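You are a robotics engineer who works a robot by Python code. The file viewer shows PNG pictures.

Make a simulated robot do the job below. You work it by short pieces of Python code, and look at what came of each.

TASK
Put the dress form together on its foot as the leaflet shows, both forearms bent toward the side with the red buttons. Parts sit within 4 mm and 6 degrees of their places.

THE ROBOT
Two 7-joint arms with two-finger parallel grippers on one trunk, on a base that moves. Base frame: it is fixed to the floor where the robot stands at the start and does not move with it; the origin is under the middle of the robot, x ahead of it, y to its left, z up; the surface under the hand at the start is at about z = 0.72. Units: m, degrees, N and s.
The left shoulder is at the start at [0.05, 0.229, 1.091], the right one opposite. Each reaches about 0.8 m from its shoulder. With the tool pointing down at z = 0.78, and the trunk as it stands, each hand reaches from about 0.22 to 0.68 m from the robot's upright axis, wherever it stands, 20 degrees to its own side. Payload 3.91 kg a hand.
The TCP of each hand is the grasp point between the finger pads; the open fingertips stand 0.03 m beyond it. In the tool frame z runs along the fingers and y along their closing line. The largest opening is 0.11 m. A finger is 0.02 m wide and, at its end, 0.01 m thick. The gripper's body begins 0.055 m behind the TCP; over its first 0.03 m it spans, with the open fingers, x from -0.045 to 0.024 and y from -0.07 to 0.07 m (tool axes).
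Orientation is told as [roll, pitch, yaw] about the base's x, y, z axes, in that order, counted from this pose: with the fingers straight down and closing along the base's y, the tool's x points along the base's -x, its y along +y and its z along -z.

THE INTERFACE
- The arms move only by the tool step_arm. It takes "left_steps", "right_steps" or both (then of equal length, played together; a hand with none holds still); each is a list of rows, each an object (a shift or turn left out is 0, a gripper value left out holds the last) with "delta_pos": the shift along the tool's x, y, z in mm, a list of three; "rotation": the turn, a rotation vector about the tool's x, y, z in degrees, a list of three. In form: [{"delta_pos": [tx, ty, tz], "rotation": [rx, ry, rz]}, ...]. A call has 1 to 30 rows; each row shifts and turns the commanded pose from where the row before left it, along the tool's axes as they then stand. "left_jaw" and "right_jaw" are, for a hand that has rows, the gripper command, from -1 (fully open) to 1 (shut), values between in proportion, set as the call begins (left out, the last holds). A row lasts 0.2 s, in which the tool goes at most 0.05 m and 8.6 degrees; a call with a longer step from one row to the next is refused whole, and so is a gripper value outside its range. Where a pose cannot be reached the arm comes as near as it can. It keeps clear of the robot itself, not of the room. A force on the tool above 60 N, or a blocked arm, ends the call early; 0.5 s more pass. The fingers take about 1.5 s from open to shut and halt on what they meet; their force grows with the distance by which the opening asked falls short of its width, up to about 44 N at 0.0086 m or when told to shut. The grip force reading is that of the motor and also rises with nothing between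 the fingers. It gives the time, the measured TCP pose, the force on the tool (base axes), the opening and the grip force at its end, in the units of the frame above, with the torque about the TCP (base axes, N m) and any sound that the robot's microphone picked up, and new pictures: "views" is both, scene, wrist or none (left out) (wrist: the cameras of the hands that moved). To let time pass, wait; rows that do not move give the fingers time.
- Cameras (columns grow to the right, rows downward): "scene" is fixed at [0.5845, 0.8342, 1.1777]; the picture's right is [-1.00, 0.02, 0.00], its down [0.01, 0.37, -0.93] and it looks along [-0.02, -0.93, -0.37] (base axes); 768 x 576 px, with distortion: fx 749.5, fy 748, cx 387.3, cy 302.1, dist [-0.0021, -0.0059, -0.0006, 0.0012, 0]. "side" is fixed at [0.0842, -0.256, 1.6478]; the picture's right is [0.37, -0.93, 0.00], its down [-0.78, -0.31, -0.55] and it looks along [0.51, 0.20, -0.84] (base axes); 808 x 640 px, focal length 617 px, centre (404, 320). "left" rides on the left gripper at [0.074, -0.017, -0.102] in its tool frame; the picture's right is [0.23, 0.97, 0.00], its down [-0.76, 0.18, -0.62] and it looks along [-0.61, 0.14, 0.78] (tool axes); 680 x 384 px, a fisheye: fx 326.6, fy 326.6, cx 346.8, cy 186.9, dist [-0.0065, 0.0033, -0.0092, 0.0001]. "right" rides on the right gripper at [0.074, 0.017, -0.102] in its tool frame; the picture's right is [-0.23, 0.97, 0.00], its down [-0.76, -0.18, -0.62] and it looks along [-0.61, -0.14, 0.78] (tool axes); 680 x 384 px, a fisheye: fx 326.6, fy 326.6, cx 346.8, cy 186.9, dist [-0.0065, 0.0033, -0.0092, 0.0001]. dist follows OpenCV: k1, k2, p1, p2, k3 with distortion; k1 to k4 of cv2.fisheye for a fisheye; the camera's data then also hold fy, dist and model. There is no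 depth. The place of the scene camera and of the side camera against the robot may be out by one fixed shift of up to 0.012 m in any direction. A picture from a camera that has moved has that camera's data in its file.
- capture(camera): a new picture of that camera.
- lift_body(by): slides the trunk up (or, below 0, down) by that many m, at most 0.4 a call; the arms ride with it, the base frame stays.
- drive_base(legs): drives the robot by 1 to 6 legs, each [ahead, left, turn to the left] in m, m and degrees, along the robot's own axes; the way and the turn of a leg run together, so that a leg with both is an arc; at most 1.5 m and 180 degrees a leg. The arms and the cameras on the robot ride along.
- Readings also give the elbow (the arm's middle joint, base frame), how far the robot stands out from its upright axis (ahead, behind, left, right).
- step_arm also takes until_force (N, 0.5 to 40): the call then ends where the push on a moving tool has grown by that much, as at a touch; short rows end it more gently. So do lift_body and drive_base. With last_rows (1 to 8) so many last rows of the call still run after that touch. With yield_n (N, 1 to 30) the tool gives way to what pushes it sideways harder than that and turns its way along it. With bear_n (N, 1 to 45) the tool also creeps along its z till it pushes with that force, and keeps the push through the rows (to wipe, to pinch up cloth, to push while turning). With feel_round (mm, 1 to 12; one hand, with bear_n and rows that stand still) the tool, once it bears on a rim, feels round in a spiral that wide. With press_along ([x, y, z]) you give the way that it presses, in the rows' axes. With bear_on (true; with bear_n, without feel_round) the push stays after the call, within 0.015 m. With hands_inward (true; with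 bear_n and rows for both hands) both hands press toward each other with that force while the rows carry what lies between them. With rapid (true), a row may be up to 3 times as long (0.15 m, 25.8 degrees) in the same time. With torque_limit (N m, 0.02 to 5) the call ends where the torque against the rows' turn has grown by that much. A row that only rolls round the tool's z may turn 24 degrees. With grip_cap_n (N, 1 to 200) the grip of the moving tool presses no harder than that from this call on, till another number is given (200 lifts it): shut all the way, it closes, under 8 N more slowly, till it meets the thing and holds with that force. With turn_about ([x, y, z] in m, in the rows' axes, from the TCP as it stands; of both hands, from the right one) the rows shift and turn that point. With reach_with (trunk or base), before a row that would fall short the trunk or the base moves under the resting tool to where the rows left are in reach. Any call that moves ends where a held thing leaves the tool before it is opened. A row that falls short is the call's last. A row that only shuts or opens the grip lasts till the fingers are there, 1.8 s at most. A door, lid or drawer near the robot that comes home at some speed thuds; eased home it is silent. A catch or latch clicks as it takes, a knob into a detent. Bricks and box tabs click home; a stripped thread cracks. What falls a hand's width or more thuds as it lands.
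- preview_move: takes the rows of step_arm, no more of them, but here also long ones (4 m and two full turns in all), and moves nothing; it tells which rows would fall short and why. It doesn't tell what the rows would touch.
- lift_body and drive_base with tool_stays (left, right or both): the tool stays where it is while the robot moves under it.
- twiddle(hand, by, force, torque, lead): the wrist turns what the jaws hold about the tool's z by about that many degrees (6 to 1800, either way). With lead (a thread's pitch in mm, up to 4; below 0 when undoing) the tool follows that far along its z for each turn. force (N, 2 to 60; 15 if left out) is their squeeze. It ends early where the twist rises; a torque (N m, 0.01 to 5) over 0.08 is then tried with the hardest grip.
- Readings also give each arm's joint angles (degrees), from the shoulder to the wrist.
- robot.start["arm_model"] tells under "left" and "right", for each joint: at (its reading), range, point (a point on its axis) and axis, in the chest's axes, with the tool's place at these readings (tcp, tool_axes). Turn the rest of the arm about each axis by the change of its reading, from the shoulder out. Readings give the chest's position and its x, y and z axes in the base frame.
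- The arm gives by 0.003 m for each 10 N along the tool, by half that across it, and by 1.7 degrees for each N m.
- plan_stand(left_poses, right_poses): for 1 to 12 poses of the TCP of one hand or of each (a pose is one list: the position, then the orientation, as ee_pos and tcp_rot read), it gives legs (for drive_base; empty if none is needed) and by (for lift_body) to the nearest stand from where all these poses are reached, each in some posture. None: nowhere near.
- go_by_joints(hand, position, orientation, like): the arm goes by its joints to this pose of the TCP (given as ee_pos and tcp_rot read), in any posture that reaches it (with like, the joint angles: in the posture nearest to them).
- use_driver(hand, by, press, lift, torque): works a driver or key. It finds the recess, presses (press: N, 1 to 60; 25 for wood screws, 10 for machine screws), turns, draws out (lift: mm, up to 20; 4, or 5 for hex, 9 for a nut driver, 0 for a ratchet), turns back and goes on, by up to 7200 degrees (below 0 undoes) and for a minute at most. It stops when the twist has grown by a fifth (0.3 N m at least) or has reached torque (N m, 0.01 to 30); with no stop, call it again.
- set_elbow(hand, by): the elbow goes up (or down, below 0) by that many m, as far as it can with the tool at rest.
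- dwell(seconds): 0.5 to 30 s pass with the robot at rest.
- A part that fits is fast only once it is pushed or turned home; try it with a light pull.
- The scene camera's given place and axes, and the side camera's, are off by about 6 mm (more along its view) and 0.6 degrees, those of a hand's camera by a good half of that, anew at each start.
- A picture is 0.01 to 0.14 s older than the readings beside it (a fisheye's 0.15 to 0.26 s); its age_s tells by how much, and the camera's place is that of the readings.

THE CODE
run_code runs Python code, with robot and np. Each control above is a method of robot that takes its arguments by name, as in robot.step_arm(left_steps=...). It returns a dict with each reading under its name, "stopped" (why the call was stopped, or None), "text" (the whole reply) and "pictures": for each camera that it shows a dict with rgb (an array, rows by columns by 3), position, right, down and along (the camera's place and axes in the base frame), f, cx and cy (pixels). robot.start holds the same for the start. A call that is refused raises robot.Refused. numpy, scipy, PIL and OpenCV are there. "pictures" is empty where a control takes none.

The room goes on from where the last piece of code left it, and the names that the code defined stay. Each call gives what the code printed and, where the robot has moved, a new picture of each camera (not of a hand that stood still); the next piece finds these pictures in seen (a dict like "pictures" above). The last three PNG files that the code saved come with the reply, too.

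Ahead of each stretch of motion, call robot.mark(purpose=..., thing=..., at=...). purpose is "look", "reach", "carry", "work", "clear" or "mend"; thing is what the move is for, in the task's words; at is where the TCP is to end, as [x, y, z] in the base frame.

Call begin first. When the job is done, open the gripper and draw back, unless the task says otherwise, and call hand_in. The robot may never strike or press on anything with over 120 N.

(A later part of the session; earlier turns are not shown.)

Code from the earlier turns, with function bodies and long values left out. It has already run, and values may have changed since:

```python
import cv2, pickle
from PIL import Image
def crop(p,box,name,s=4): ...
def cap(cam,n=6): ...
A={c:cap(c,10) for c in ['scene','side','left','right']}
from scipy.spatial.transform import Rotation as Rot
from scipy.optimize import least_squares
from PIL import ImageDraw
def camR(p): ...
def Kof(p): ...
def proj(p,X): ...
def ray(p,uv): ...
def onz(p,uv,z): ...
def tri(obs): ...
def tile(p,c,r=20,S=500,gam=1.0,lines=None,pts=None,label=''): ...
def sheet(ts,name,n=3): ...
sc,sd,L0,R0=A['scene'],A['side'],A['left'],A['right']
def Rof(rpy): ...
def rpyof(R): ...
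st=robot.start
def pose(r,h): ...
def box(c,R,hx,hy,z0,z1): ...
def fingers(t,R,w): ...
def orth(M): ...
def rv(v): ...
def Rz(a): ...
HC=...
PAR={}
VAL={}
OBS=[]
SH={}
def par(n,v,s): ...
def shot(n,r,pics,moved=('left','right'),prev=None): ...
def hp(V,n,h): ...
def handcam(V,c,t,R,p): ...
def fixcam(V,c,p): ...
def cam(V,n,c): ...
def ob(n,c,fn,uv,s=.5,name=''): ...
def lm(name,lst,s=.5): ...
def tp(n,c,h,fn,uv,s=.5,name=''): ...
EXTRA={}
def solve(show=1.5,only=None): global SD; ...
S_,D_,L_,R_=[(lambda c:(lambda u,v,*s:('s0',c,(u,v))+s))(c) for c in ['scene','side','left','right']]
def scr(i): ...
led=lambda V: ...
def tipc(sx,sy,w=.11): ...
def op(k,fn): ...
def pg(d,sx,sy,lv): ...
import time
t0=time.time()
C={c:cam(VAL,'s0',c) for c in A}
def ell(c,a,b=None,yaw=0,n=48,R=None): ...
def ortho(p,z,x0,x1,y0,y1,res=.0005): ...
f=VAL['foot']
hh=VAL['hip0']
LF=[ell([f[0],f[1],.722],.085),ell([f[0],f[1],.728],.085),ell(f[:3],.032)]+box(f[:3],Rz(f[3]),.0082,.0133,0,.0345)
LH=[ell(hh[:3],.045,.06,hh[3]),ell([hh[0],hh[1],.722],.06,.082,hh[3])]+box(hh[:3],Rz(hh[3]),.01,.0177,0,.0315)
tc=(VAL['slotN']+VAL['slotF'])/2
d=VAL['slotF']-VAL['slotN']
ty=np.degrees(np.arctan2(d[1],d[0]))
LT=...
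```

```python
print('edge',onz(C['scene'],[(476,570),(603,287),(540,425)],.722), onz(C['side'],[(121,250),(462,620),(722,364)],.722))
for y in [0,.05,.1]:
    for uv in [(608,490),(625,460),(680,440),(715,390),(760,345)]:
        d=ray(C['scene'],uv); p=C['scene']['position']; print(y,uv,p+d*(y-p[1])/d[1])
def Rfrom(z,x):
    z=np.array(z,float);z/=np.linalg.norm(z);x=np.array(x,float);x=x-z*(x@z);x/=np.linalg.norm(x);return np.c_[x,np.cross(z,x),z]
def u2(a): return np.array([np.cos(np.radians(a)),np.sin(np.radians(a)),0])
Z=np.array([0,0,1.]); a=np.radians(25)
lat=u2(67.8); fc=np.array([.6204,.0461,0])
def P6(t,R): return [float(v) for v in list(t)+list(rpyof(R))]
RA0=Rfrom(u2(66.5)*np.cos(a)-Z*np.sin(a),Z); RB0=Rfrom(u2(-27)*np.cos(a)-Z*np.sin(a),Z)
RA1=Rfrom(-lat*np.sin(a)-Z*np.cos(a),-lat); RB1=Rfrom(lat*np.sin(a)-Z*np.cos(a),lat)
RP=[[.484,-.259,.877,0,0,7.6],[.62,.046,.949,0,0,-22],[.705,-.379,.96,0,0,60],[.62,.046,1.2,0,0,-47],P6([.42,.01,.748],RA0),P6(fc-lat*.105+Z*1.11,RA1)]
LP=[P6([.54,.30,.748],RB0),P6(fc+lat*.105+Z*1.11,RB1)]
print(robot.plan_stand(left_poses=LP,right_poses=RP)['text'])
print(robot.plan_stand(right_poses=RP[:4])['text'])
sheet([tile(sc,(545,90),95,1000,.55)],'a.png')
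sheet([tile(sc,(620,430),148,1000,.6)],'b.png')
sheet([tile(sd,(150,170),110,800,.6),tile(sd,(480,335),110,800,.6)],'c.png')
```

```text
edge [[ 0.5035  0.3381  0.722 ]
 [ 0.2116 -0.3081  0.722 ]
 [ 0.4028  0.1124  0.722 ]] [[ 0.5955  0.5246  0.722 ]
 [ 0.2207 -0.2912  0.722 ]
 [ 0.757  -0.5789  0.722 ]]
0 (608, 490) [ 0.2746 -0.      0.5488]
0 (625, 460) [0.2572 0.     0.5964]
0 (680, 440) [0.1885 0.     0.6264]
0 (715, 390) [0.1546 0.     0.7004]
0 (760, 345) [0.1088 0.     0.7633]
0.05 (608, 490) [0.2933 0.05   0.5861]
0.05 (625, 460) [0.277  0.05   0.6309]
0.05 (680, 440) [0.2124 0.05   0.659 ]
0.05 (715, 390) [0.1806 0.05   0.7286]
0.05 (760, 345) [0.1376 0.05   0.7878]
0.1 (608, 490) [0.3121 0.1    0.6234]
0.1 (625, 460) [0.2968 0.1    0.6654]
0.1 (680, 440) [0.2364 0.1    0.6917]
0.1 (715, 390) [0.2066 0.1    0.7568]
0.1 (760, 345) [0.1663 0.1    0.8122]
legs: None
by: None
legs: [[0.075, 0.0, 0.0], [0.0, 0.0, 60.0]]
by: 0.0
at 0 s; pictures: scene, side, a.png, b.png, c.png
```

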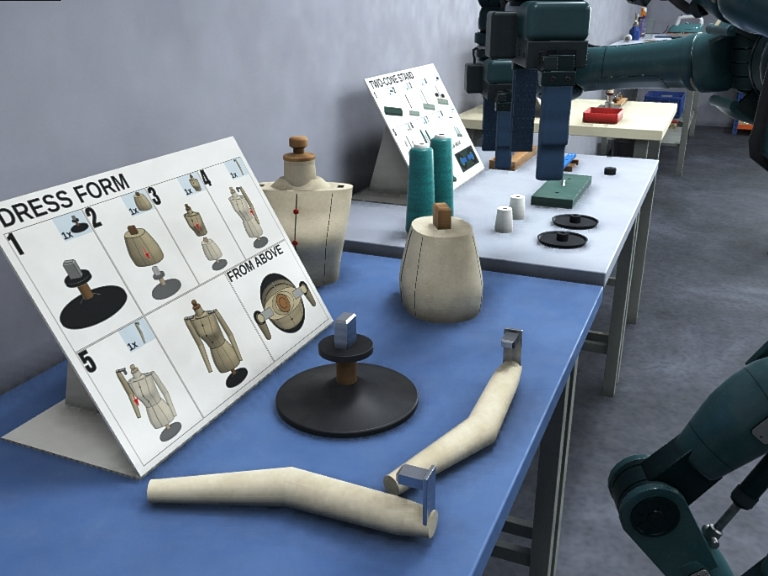

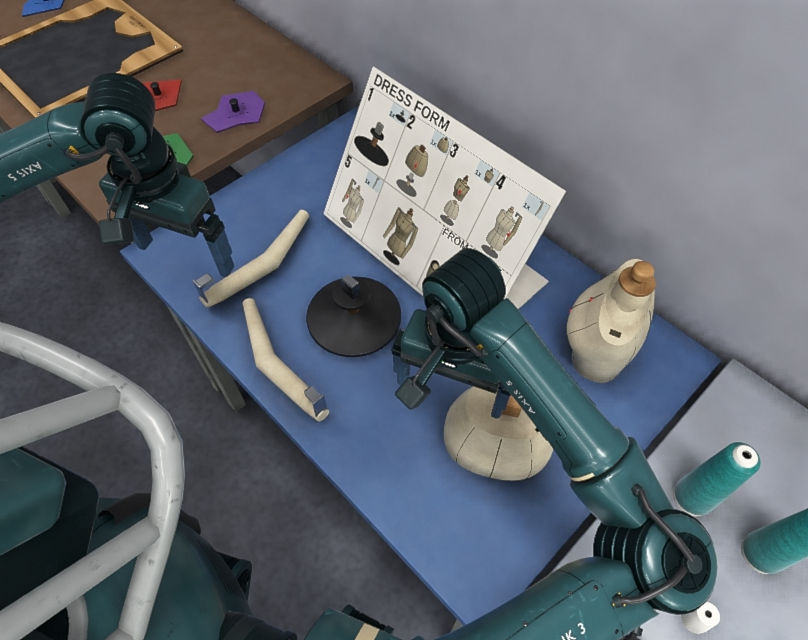

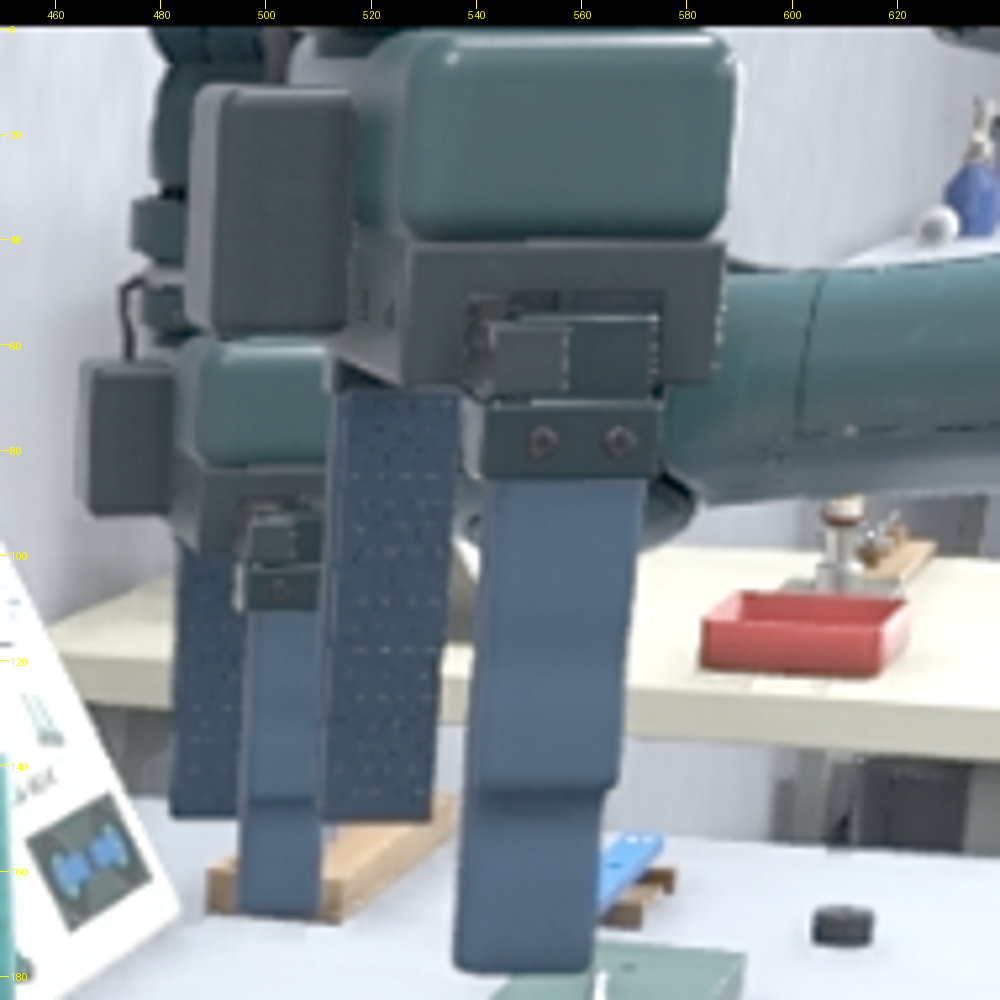

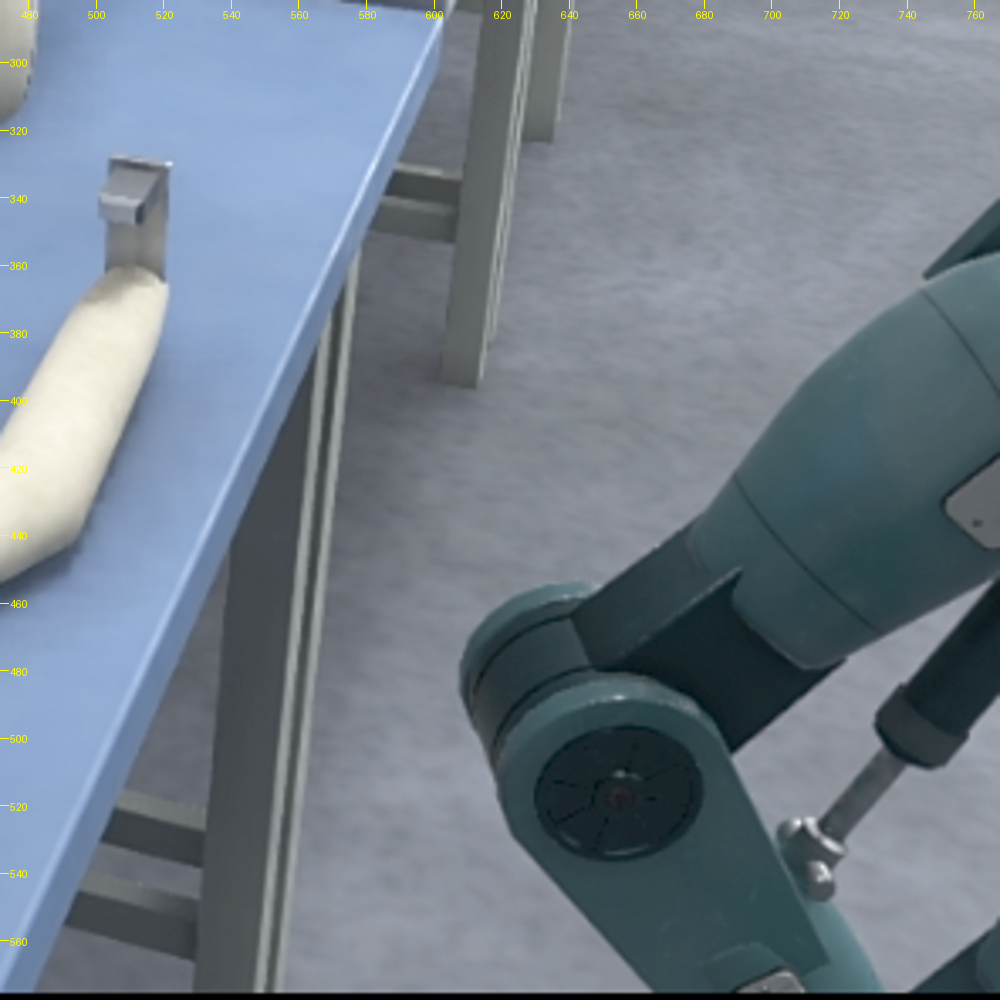

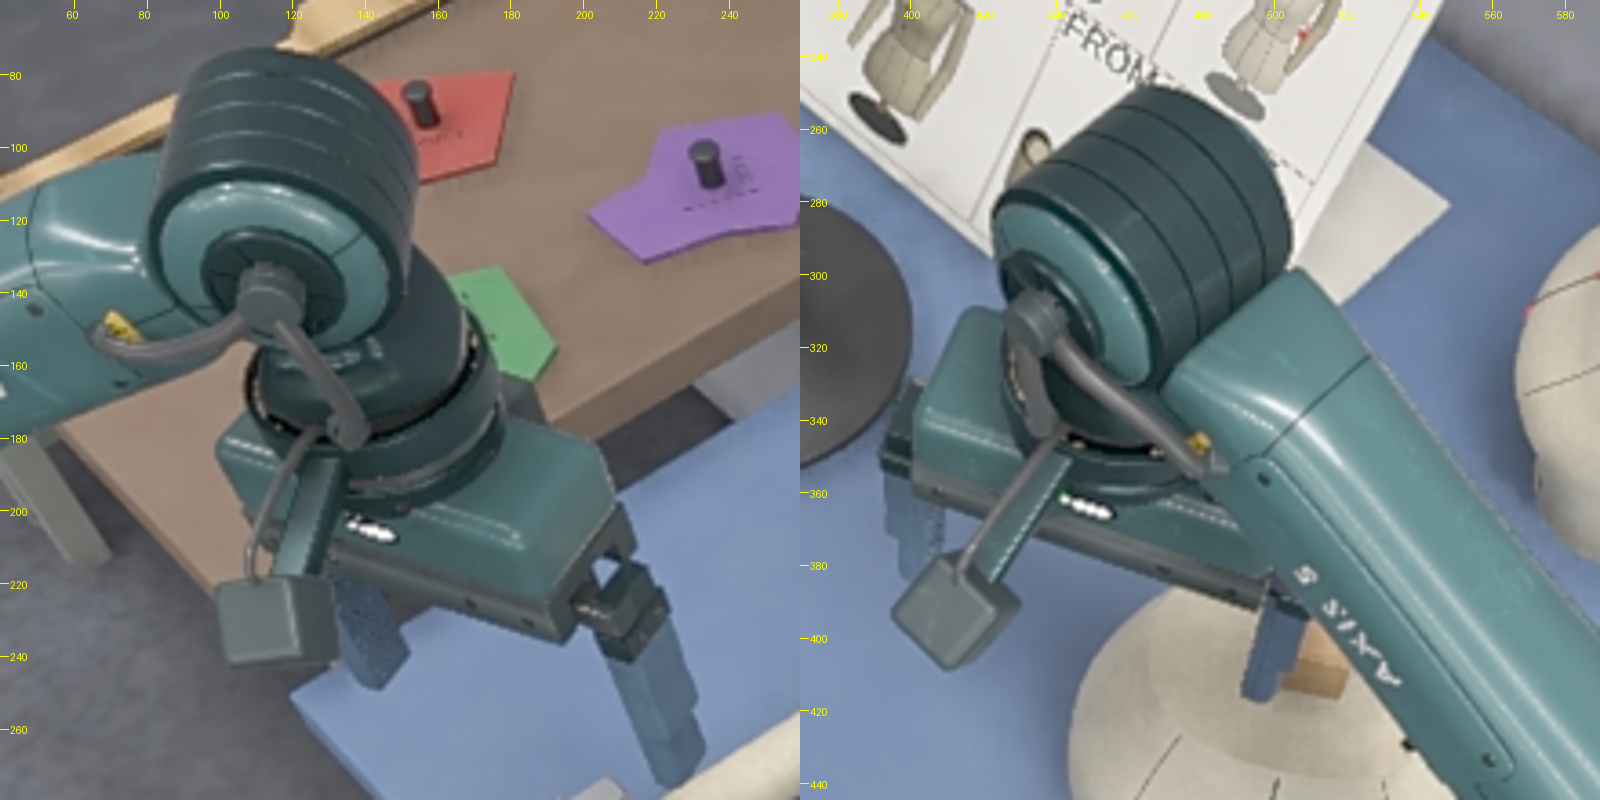

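```python
g=[]
for x in np.arange(-.1,.51,.1): g.append([[x,y,0] for y in np.linspace(-.4,.6,11)])
for y in np.arange(-.4,.61,.1): g.append([[x,y,0] for x in np.linspace(-.1,.5,7)])
sheet([tile(C['side'],(260,460),180,1100,.5,g,pts=[[.27,0,.56],[.2,0,0],[.2,0,.56]])],'a.png')
g=[[[0,0,z] for z in np.linspace(0,1.2,13)]]
sheet([tile(C['scene'],(560,330),245,1100,.6,g)],'b.png')
print(onz(C['scene'],[(603,395),(613,396),(618,380)],0),onz(C['side'],[(236,410),(244,404),(217,391)],0))
```

```text
[[-0.1271 -1.219   0.    ]
 [-0.1565 -1.212   0.    ]
 [-0.2039 -1.3159  0.    ]] [[0.6115 0.4704 0.    ]
 [0.6367 0.4581 0.    ]
 [0.6447 0.5534 0.    ]]
at 0 s; pictures: a.png, b.png
```

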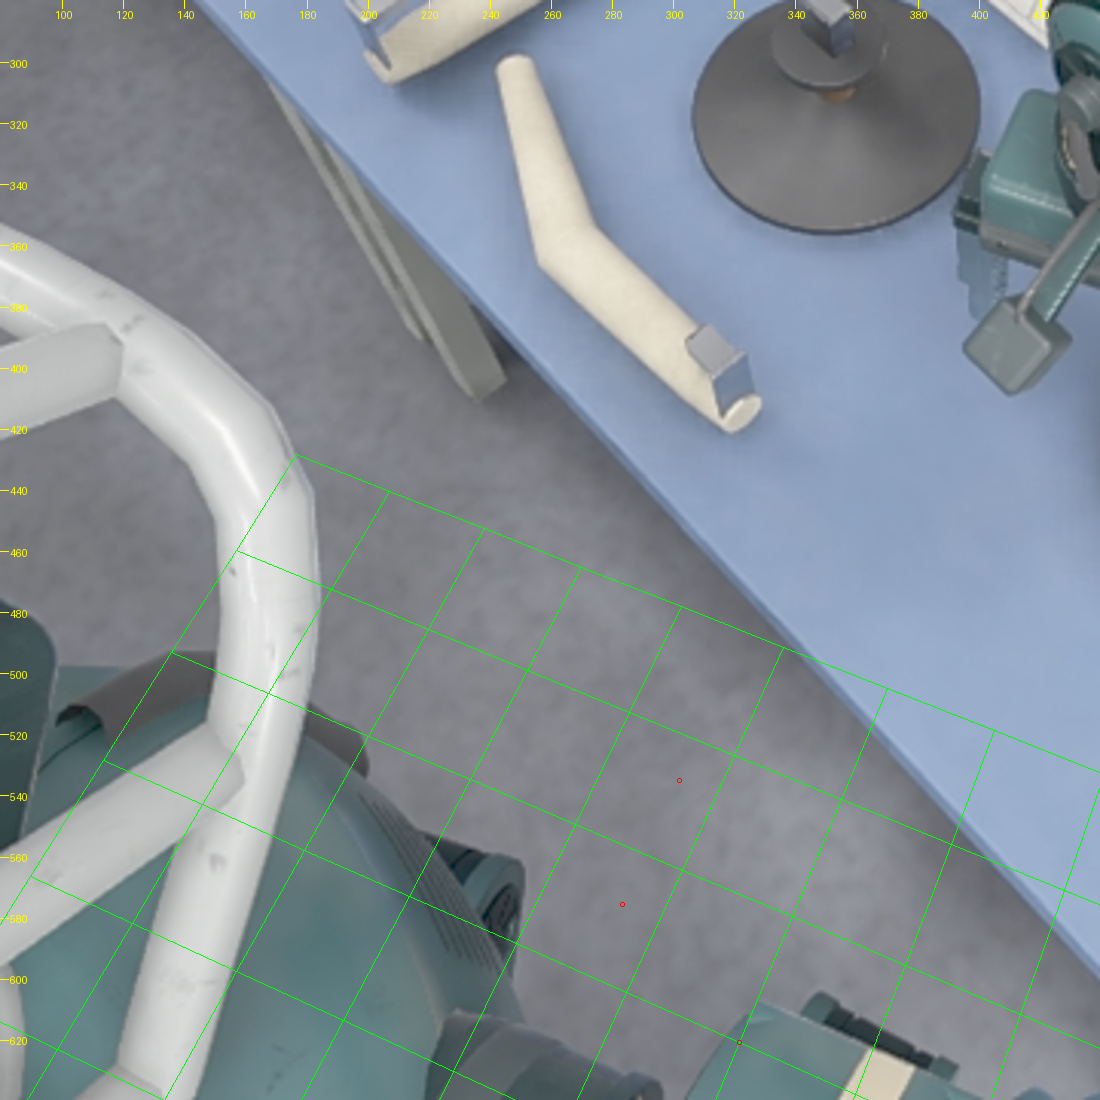

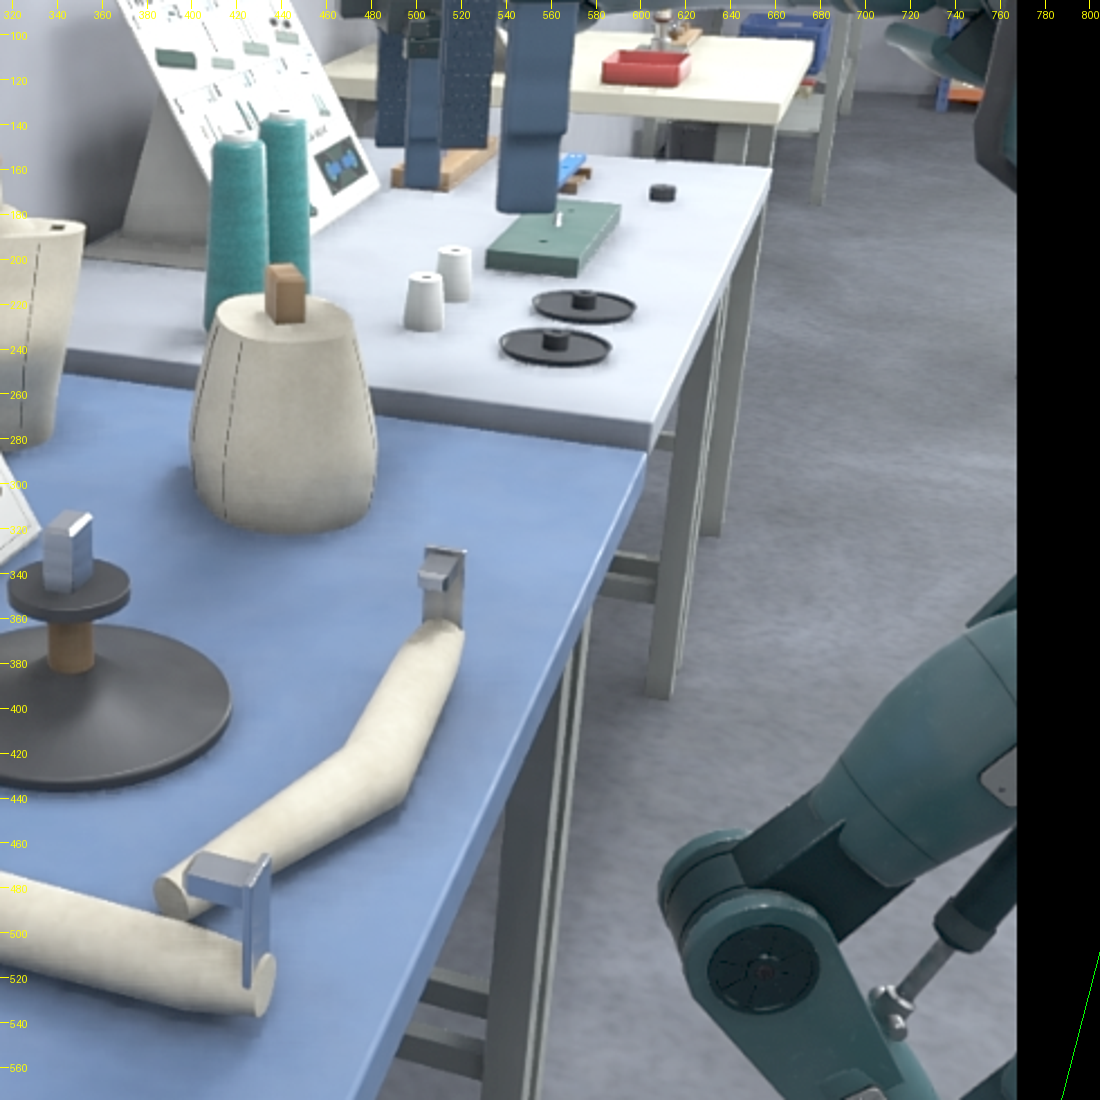

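```python
AM=st['arm_model']
def rod(ax,th):
    K=np.array([[0,-ax[2],ax[1]],[ax[2],0,-ax[0]],[-ax[1],ax[0],0]]); return np.eye(3)+np.sin(th)*K+(1-np.cos(th))*K@K
AMn={h:dict(at=np.array(m['at']),rng=np.array(m['range']),pt=np.array(m['point']),ax=np.array(m['axis'])/np.linalg.norm(m['axis'],axis=1)[:,None],tcp=np.array(m['tcp']),R=orth(np.array(m['tool_axes']).T)) for h,m in AM.items()}
def fk(h,q):
    m=AMn[h];R=np.eye(3);t=np.zeros(3);ps=[];ax=[]
    for i in range(7):
        ps.append(R@m['pt'][i]+t);ax.append(R@m['ax'][i])
        Ri=rod(m['ax'][i],np.radians(q[i]-m['at'][i])); t=t+R@(m['pt'][i]-Ri@m['pt'][i]); R=R@Ri
    return R@m['tcp']+t,R@m['R'],np.array(ps),np.array(ax)
def logR(R):
    return cv2.Rodrigues(R)[0].ravel()
def ik(h,t,R,q0,it=60,null=.3):
    m=AMn[h];q=np.array(q0,float);lo,hi=m['rng'].T
    for k in range(it):
        p,Rc,ps,ax=fk(h,q); e=np.r_[t-p,.2*logR(R@Rc.T)]
        J=np.r_[np.cross(ax,p-ps).T,.2*ax.T]; Ji=J.T@np.linalg.inv(J@J.T+1e-4*np.eye(6))
        g=np.exp(-(q-lo)/10)-np.exp(-(hi-q)/10)
        dq=Ji@e+(np.eye(7)-Ji@J)@g*(null if k<it-4 else 0)
        dq*=min(1,.4/(np.abs(dq).max()+1e-9)); q=np.clip(q+np.degrees(dq),lo,hi)
    p,Rc,ps,ax=fk(h,q); err=np.linalg.norm(np.r_[t-p,.2*logR(R@Rc.T)])
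    return q,err,np.minimum(q-lo,hi-q).min(),ps[3]
rng=np.random.default_rng(0)
def ikall(h,t,R,n=10):
    m=AMn[h];out={}
    for i in range(n):
        q0=m['at'] if i==0 else np.r_[rng.uniform([0,0,-80,40],[90,60,40,110]),rng.uniform([-150,-100,-150],[150,100,150])]
        q,e,mg,el=ik(h,t,R,q0,40)
        if e<.001:
            k=(q[5]>0,)
            if k not in out or out[k][1]<mg: out[k]=(q.round(0),round(mg,1),el.round(2))
    return list(out.values())
def tochest(stand,t,R):
    B=Rz(stand[2]); return B.T@(np.array(t)-[stand[0],stand[1],stand[3]]),B.T@R
nn=u2(-24.3);tt=u2(65.7)
def standnt(n,t,hd,z): p=nn*n+tt*t; return [p[0],p[1],hd,z]
print(np.linalg.norm(fk('left',[0,0,0,2,0,0,0])[2][5]-AMn['left']['pt'][1]),np.linalg.norm(fk('left',[0,0,0,20,0,0,0])[2][5]-AMn['left']['pt'][1]))
poses={'hipPick':('right',[.484,-.259,.877],Rof([0,0,7.6])),'hipPlace':('right',[.62,.046,.949],Rof([0,0,-22])),
'hipPick90':('right',[.484,-.259,.877],Rof([0,0,97.6])),'hipPlace90':('right',[.62,.046,.949],Rof([0,0,68])),
'torPick':('right',[.705,-.379,.96],Rof([0,0,85])),'torPlace':('right',[.62,.046,1.2],Rof([0,0,-22])),
'Apick':('right',[.42,.01,.748],RA0),'Aplace':('right',fc-lat*.105+Z*1.11,RA1),'Aplace2':('right',fc+lat*.105+Z*1.11,RB1),
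'Bpick':('left',[.54,.30,.748],RB0),'Bplace':('left',fc+lat*.105+Z*1.11,RB1),'Bplace2':('left',fc-lat*.105+Z*1.11,RA1),'BpickR':('right',[.54,.30,.748],RB0)}
for s in [standnt(.12,.15,0,1.28)]:
    print(s)
    for k,(h,t,R) in poses.items(): print(k,ikall(h,*tochest(s,t,R)))
```

```text
0.6105539382749507 0.6076374724350956
[np.float64(0.17109554698701973), np.float64(0.08732876846270372), 0, 1.28]
hipPick [(array([  40.,   75.,  -77.,  116., -119.,   64., -142.]), np.float64(28.2), array([ 0.12, -0.52, -0.07])), (array([ -11.,   30.,    4.,  116.,   31., -104.,    2.]), np.float64(11.4), array([ 0.02, -0.39, -0.27]))]
hipPlace [(array([  70.,   20.,  -90.,   89., -108.,   83.,  -88.]), np.float64(31.6), array([ 0.33, -0.31, -0.1 ])), (array([ 65.,  19., -83.,  89.,  67., -88.,  91.]), np.float64(26.9), array([ 0.32, -0.31, -0.12]))]
hipPick90 [(array([  71.,   75., -113.,  116., -116.,   56.,  133.]), np.float64(28.2), array([ 0.14, -0.52, -0.04])), (array([ -6.,  57., -17., 116.,  50., -85., -67.]), np.float64(28.2), array([ 0.05, -0.49, -0.17]))]
hipPlace90 [(array([  43.,   10.,  -52.,   89., -140.,  108.,  166.]), np.float64(6.0), array([ 0.27, -0.27, -0.22])), (array([ 70.,  20., -89.,  89.,  71., -84.,   2.]), np.float64(31.1), array([ 0.33, -0.31, -0.1 ]))]
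torPick [(array([ 68.,  53., -77.,  57.,  82., -79., -81.]), np.float64(35.9), array([ 0.24, -0.46, -0.07])), (array([  84.,   53., -108.,   57.,  -81.,   69.,   99.]), np.float64(39.5), array([ 0.25, -0.46, -0.03]))]
torPlace [(array([ 121.,   18., -110.,   91.,  -61.,   81.,  -92.]), np.float64(34.3), array([ 0.31, -0.31,  0.15])), (array([ 113.,   20., -100.,   91.,  112.,  -88.,   91.]), np.float64(27.1), array([ 0.33, -0.32,  0.11]))]
Apick [(array([ -15.,   32.,  -40.,   87.,  -59.,   25., -119.]), np.float64(51.0), array([-0.01, -0.38, -0.27])), (array([-14.,  33., -42.,  87., 123., -24.,  60.]), np.float64(40.6), array([-0.  , -0.38, -0.26]))]
Aplace [(array([ 115.,   19., -121.,  100.,  112.,  -91.,    1.]), np.float64(24.2), array([ 0.32, -0.32,  0.12]))]
Aplace2 [(array([  82.,   16.,  -79.,   90., -100.,   74.,    5.]), np.float64(39.0), array([ 0.35, -0.3 , -0.04])), (array([  49.,   -6.,  -33.,   90.,   38., -109.,  164.]), np.float64(6.4), array([ 0.29, -0.18, -0.19]))]
Bpick [(array([ 16.,  48., -83.,  83., -89., -35., -38.]), np.float64(61.5), array([ 0.11,  0.44, -0.21])), (array([ -18.,   24.,  -18.,   82.,  -40.,   12., -127.]), np.float64(45.3), array([-0.02,  0.35, -0.28]))]
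Bplace [(array([ 109.,    7., -114.,   85.,  -85.,   91.,  141.]), np.float64(24.4), array([0.35, 0.25, 0.09])), (array([ 108.,    7., -113.,   85.,   94.,  -91.,  -39.]), np.float64(23.6), array([0.35, 0.25, 0.09]))]
Bplace2 [(array([ 89.,   3., -88.,  82., -77.,  71., -36.]), np.float64(26.1), array([ 0.36,  0.23, -0.  ])), (array([ 83.,   3., -81.,  82.,  96., -76., 145.]), np.float64(25.6), array([ 0.36,  0.22, -0.03]))]
BpickR []
at 0 s; pictures: none, as the robot has not moved
```

```python
# arm frame: origin = centre of arm's top face, d along upper arm, m toward hook, f toward forearm bend
def armlines(o,d,m,f,G):
    Ls=[]
    for s,r in [(0,G['r0']),(G['s1'],G['r1']),(G['se'],G['re'])]: Ls.append(ell(o+d*s,r,R=np.c_[f,m,d],n=24))
    d2=d*np.cos(np.radians(G['b']))+f*np.sin(np.radians(G['b'])); f2=np.cross(m,d2)
    Ls.append(ell(o+d*G['se']+d2*G['lf'],G['rh'],R=np.c_[f2,m,d2],n=24))
    R=np.c_[f,m,d]
    Ls+=box(o+m*G['pl']/2,R,G['pw'],G['pl']/2,G['p0'],G['p1'])
    Ls+=box(o+m*G['pm'],R,G['gw'],G['gt'],G['p1'],G['g1'])
    return Ls
G=dict(r0=.013,s1=.025,r1=.018,se=.142,re=.017,b=25,lf=.135,rh=.011,pl=.055,pw=.0105,p0=.002,p1=.005,pm=.048,gw=.008,gt=.004,g1=.028)
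oA=np.array([.4185,.008,.74]);dA=u2(66.8);oB=np.array([.5385,.3015,.74]);dB=u2(-27.3)
LA=armlines(oA,dA,Z,np.cross(dA,Z),G);LB=armlines(oB,dB,Z,-np.cross(dB,Z),G)
sheet([tile(C['scene'],(410,502),42,500,.8,LB),tile(C['side'],(212,292),25,500,.8,LB),tile(C['left'],(408,122),27,500,.8,LB),
tile(C['scene'],(510,355),32,500,.8,LA),tile(C['side'],(312,402),25,500,.8,LA),tile(C['right'],(538,25),32,500,1,LA),
tile(C['scene'],(290,470),160,500,.8,LA+LB),tile(C['side'],(260,315),115,500,.8,LA+LB),tile(C['left'],(330,115),120,500,.8,LA+LB)],'a.png')
a=np.radians(22)
RA0=Rfrom(dA*np.cos(a)-Z*np.sin(a),Z); RB0=Rfrom(dB*np.cos(a)-Z*np.sin(a),Z)
RN=Rfrom(-lat*np.sin(a)-Z*np.cos(a),-lat); RPp=Rfrom(lat*np.sin(a)-Z*np.cos(a),lat)
poses={'hipPlace':('right',[.62,.046,.949],Rof([0,0,-22]),[70,20,-90,89,-108,83,-88]),
'torPick':('right',[.705,-.379,.965],Rof([0,0,-50]),[84,53,-108,57,-81,69,-100]),'torPlace':('right',[.62,.046,1.21],Rof([0,0,22.6]),[121,18,-110,91,-61,81,-120]),
'Apick':('right',[.42,.01,.748],RA0,[-15,32,-40,87,-59,25,-119]),'Aplace':('right',fc+lat*.105+Z*1.11,RPp,[82,16,-79,90,-100,74,5]),
'Bpick':('left',[.54,.30,.748],RB0,[-18,24,-18,82,-40,12,-127]),'Bplace':('left',fc-lat*.105+Z*1.11,RN,[89,3,-88,82,-77,71,-36])}
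res=[]
for x in [.06,.09,.12,.15]:
  for y in [0,.04,.08]:
    for hd in [-10,0,10]:
      for z in [1.2,1.25]:
        o=[]
        for k,(h,t,R,q0) in poses.items():
            q,e,mg,el=ik(h,*tochest([x,y,hd,z],t,R),q0,25); o.append(round(mg) if e<.001 else -1)
        res.append((min(o),x,y,hd,z,o))
for r in sorted(res,key=lambda r:-r[0])[:25]: print(r)
```

```text
(27, 0.15, 0.04, 0, 1.25, [32, 41, 27, 53, 28, 48, 32])
(25, 0.12, 0.04, 0, 1.25, [31, 39, 25, 53, 25, 51, 30])
(25, 0.15, 0, 10, 1.25, [32, 41, 28, 49, 35, 53, 25])
(25, 0.15, 0.08, 0, 1.25, [32, 40, 27, 53, 35, 48, 25])
(23, 0.15, 0, 10, 1.2, [29, 35, 23, 39, 34, 56, 25])
(22, 0.12, 0, 10, 1.25, [32, 41, 26, 51, 33, 55, 22])
(22, 0.12, 0.08, 0, 1.25, [32, 36, 25, 56, 32, 50, 22])
(22, 0.15, 0.04, 0, 1.2, [29, 35, 22, 41, 27, 45, 32])
(22, 0.15, 0.08, 0, 1.2, [29, 35, 22, 41, 34, 46, 24])
(21, 0.09, 0.04, 0, 1.25, [27, 24, 22, 51, 21, 53, 27])
(21, 0.12, 0, 10, 1.2, [29, 35, 21, 41, 32, 60, 21])
(20, 0.12, 0.04, 0, 1.2, [29, 34, 20, 44, 24, 51, 29])
(20, 0.12, 0.08, 0, 1.2, [29, 34, 20, 44, 31, 49, 22])
(20, 0.15, 0, 0, 1.25, [26, 41, 24, 50, 20, 48, 39])
(20, 0.15, 0.08, -10, 1.25, [26, 30, 24, 54, 20, 37, 39])
(19, 0.15, 0, 0, 1.2, [27, 36, 21, 42, 19, 44, 35])
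(19, 0.15, 0.08, -10, 1.2, [27, 33, 20, 45, 19, 33, 37])
(18, 0.09, 0, 10, 1.25, [32, 40, 24, 51, 30, 54, 18])
(18, 0.15, 0.04, 10, 1.25, [32, 41, 28, 45, 38, 53, 18])
(17, 0.09, 0, 10, 1.2, [29, 35, 19, 44, 29, 63, 17])
(17, 0.09, 0.04, 0, 1.2, [29, 30, 17, 48, 20, 56, 26])
(17, 0.12, 0, 0, 1.25, [24, 40, 21, 49, 17, 51, 37])
(17, 0.15, 0.04, 10, 1.2, [29, 35, 23, 38, 34, 53, 17])
(16, 0.12, 0, 0, 1.2, [25, 35, 18, 45, 16, 51, 33])
(15, 0.12, 0.04, 10, 1.25, [32, 41, 27, 50, 38, 53, 15])
at 0 s; pictures: a.png
```

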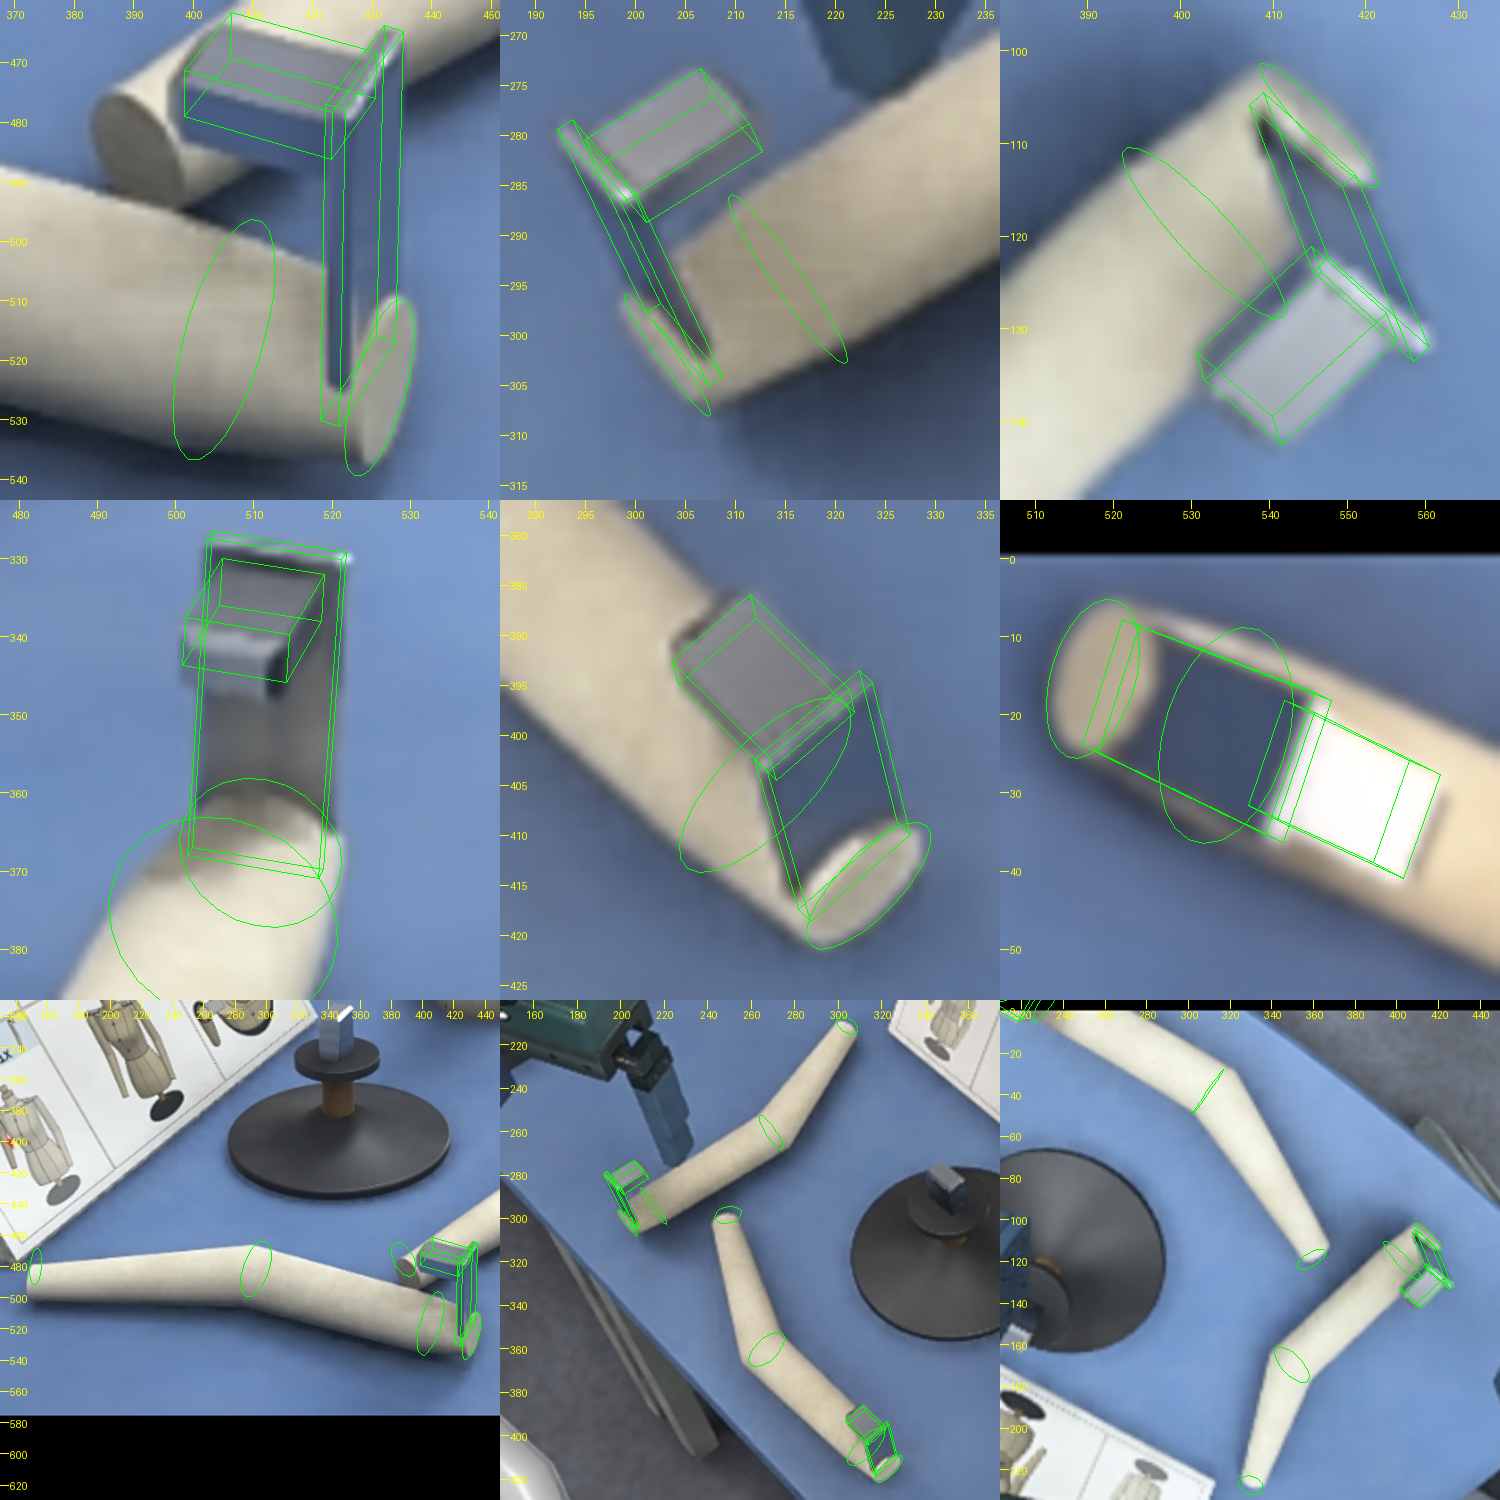

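```python
from scipy.interpolate import BSpline
LAST={'r':st}
def cur(h): return pose(LAST['r'],h)
def jaw(w): return float(np.clip(1-2*w/.11,-1,1))
def blend(ctrl,N=400,k=None):
    # smooth path through first and last control pose, rounding the others
    n=len(ctrl); k=min(2,n-1) if k is None else k
    kn=np.r_[np.zeros(k),np.linspace(0,1,n-k+1),np.ones(k)]
    Pp=np.array([c[0] for c in ctrl],float); Q=[Rot.from_matrix(c[1]).as_quat() for c in ctrl]
    for i in range(1,n):
        if Q[i]@Q[i-1]<0: Q[i]=-Q[i]
    u=np.linspace(0,1,N); return BSpline(kn,Pp,k)(u),Rot.from_quat(BSpline(kn,np.array(Q),k)(u)).as_matrix()
def resample(ps,Rs,v=.035,w=7,ease=True):
    dp=np.linalg.norm(np.diff(ps,axis=0),axis=1)/v
    da=np.degrees((Rot.from_matrix(Rs[:-1]).inv()*Rot.from_matrix(Rs[1:])).magnitude())/w
    s=np.r_[0,np.cumsum(np.maximum(dp,da)+1e-9)]; n=max(1,int(np.ceil(s[-1])))
    wts=np.ones(n)
    if ease and s[-1]>1.5:
        n=max(4,int(np.ceil(s[-1]+1.7))); wts=np.ones(n); wts[[0,-1]]=.4; wts[[1,-2]]=.75
    c=np.cumsum(wts)/wts.sum()*s[-1]; ii=np.interp(c,s,np.arange(len(s))); out=[]
    for x in ii:
        i=min(int(x),len(s)-2); f=x-i
        out.append((ps[i]*(1-f)+ps[i+1]*f,orth(Rs[i]*(1-f)+Rs[i+1]*f)))
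    return out
def torows(start,path):
    t,R=start;rows=[]
    for t2,R2 in path:
        rows.append({'delta_pos':[float(x) for x in R.T@(t2-t)*1000],'rotation':[float(x) for x in np.degrees(Rot.from_matrix(R.T@R2).as_rotvec())]}); t,R=t2,R2
    return rows
def plan(h,wps,v=.035,w=7,start=None,ease=True):
    s=cur(h) if start is None else start
    path=resample(*blend([s]+[(np.array(a,float),b) for a,b in wps]),v,w,ease); return torows(s,path),path
def rep(r,hs=('right',)):
    LAST['r']=r; print('t',r['time'],'stopped',r['stopped'],'chest',r['chest position'])
    for h in hs: print(h,r[h+'_ee_pos'],r[h+'_tcp_rot'],'F',r[h+'_contact_force'],'T',r[h+'_torque'],'w',r[h+'_width'],r[h+'_finger_force'],'q',r[h+'_joint angles'])
    known=('time','left_','right_','trunk','robot x','stands','chest')
    ex=[l for l in r['text'].split('\n') if not l.startswith(known) or 'mean' in l]
    if ex: print(ex)
    return r
def step(h,rows,w=None,**kw):
    a={h+'_steps':rows}
    if w is not None: a[h+'_jaw']=jaw(w)
    return rep(robot.step_arm(**a,**kw),(h,))
def snap(n,cams=('scene','side','left','right'),k=6):
    pics={c:cap(c,k) for c in cams}; shot(n,LAST['r'],pics); return {c:cam(VAL,n,c) for c in cams}
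def L(x): return [float(v) for v in x]
hh=VAL['hip0']; Rh=Rof([0,0,hh[3]])
rows,path=plan('right',[([hh[0],hh[1],.96],Rh),([hh[0],hh[1],.895],Rh)],v=.03)
print(len(rows),robot.preview_move(right_steps=rows)['text'])
robot.mark(purpose='reach',thing='hips of the dress form',at=L([hh[0],hh[1],.878]))
r=step('right',rows,w=.062)
C1=snap('s1')
```

```text
7 every row is in reach
t 1.8 stopped None chest [-0.0003, -0.0005, 1.0927]
right [0.4836, -0.261, 0.8963] [-0.2, 0.1, 7.6] F [-0.1, -0.3, 0.6] T [-0.01, 0.01, -0.01] w 0.0626 0.0 q [77.4, 50.4, -74.1, 96.7, -97.4, 97.1, -142.8]
["right joints allow a turn about the tool's z of: [320.0, -30.0]"]
at 2 s; pictures: scene, right, side
```

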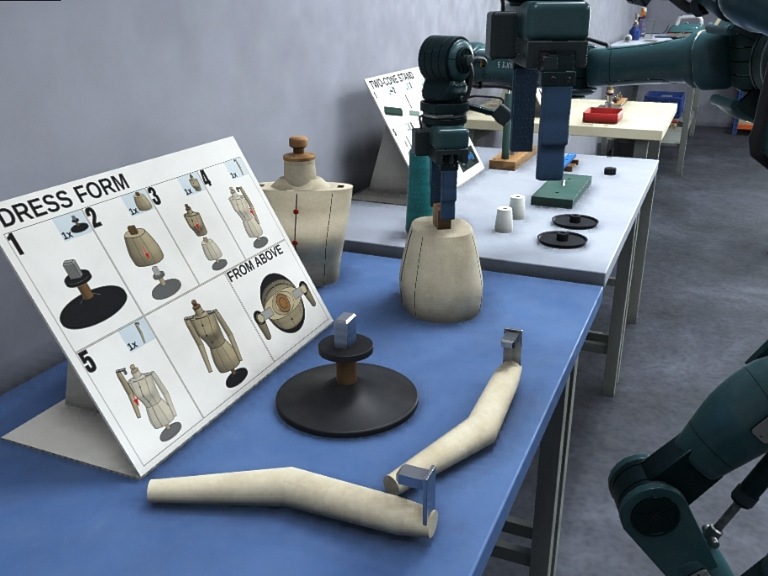

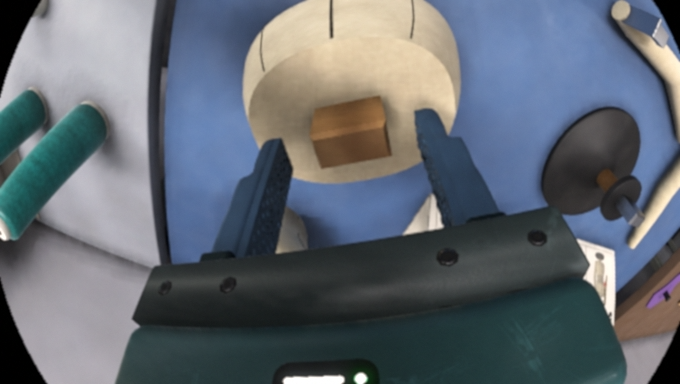

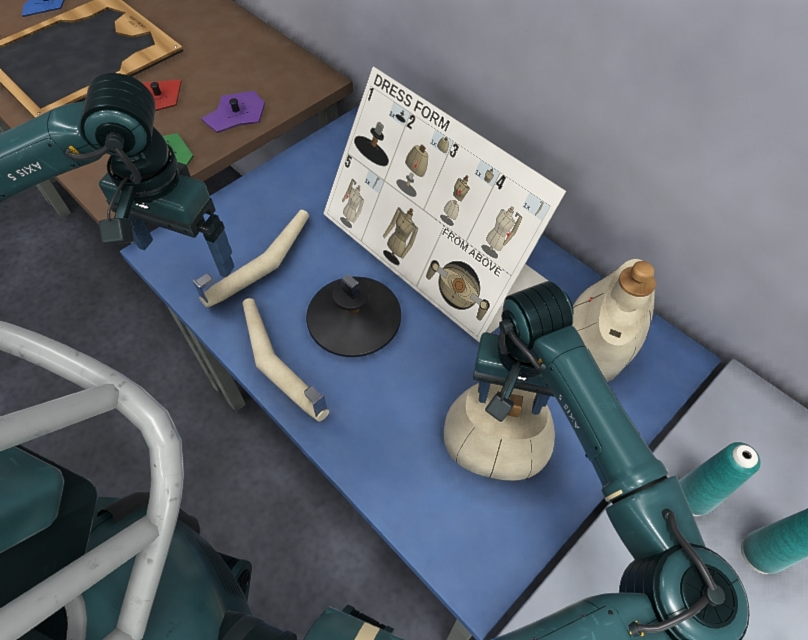

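```python
def pegl(k,d): 
    v=VAL[k];a,b,hh,ch=VAL[d]; return box(v[:3],Rz(v[3]),a,b,0,hh-ch)+box(v[:3],Rz(v[3]),a-ch,b-ch,hh,hh)[:1]
t,R=hp(VAL,'s1','right'); FR=fingers(t,R,.0626+.0014)
sheet([tile(C1['right'],(352,132),48,500,.9,pegl('hip0','hpeg')),tile(C1['right'],(352,132),48,500,.9),tile(C1['right'],(625,205),25,500,.6,pegl('foot','fpeg')),
tile(C1['right'],(625,205),25,500,.6),tile(C1['scene'],(445,205),25,500,.6,FR),tile(C1['side'],(513,400),45,500,.6,FR+pegl('hip0','hpeg')),
tile(C1['right'],(650,28),28,500,.8,pts=[VAL['Ap1'],VAL['Ap2']]),tile(C1['side'],(478,335),15,500,1,pts=[VAL['lbr']]),tile(C1['right'],(352,145),100,500,.7,FR)],'a.png')
def kn(x):
    return np.r_[proj(C['scene'],[x[0],-x[1],x[2]])[0]-[655,517],proj(C['side'],[x[0],x[1],x[2]])[0]-[245,578]]
s=least_squares(kn,[.2,.15,.4]);print(s.x,s.fun)
```

```text
[0.1743 0.0838 0.4399] [-4.8813 -2.3257  1.4521  6.5479]
at 2 s; pictures: a.png
```

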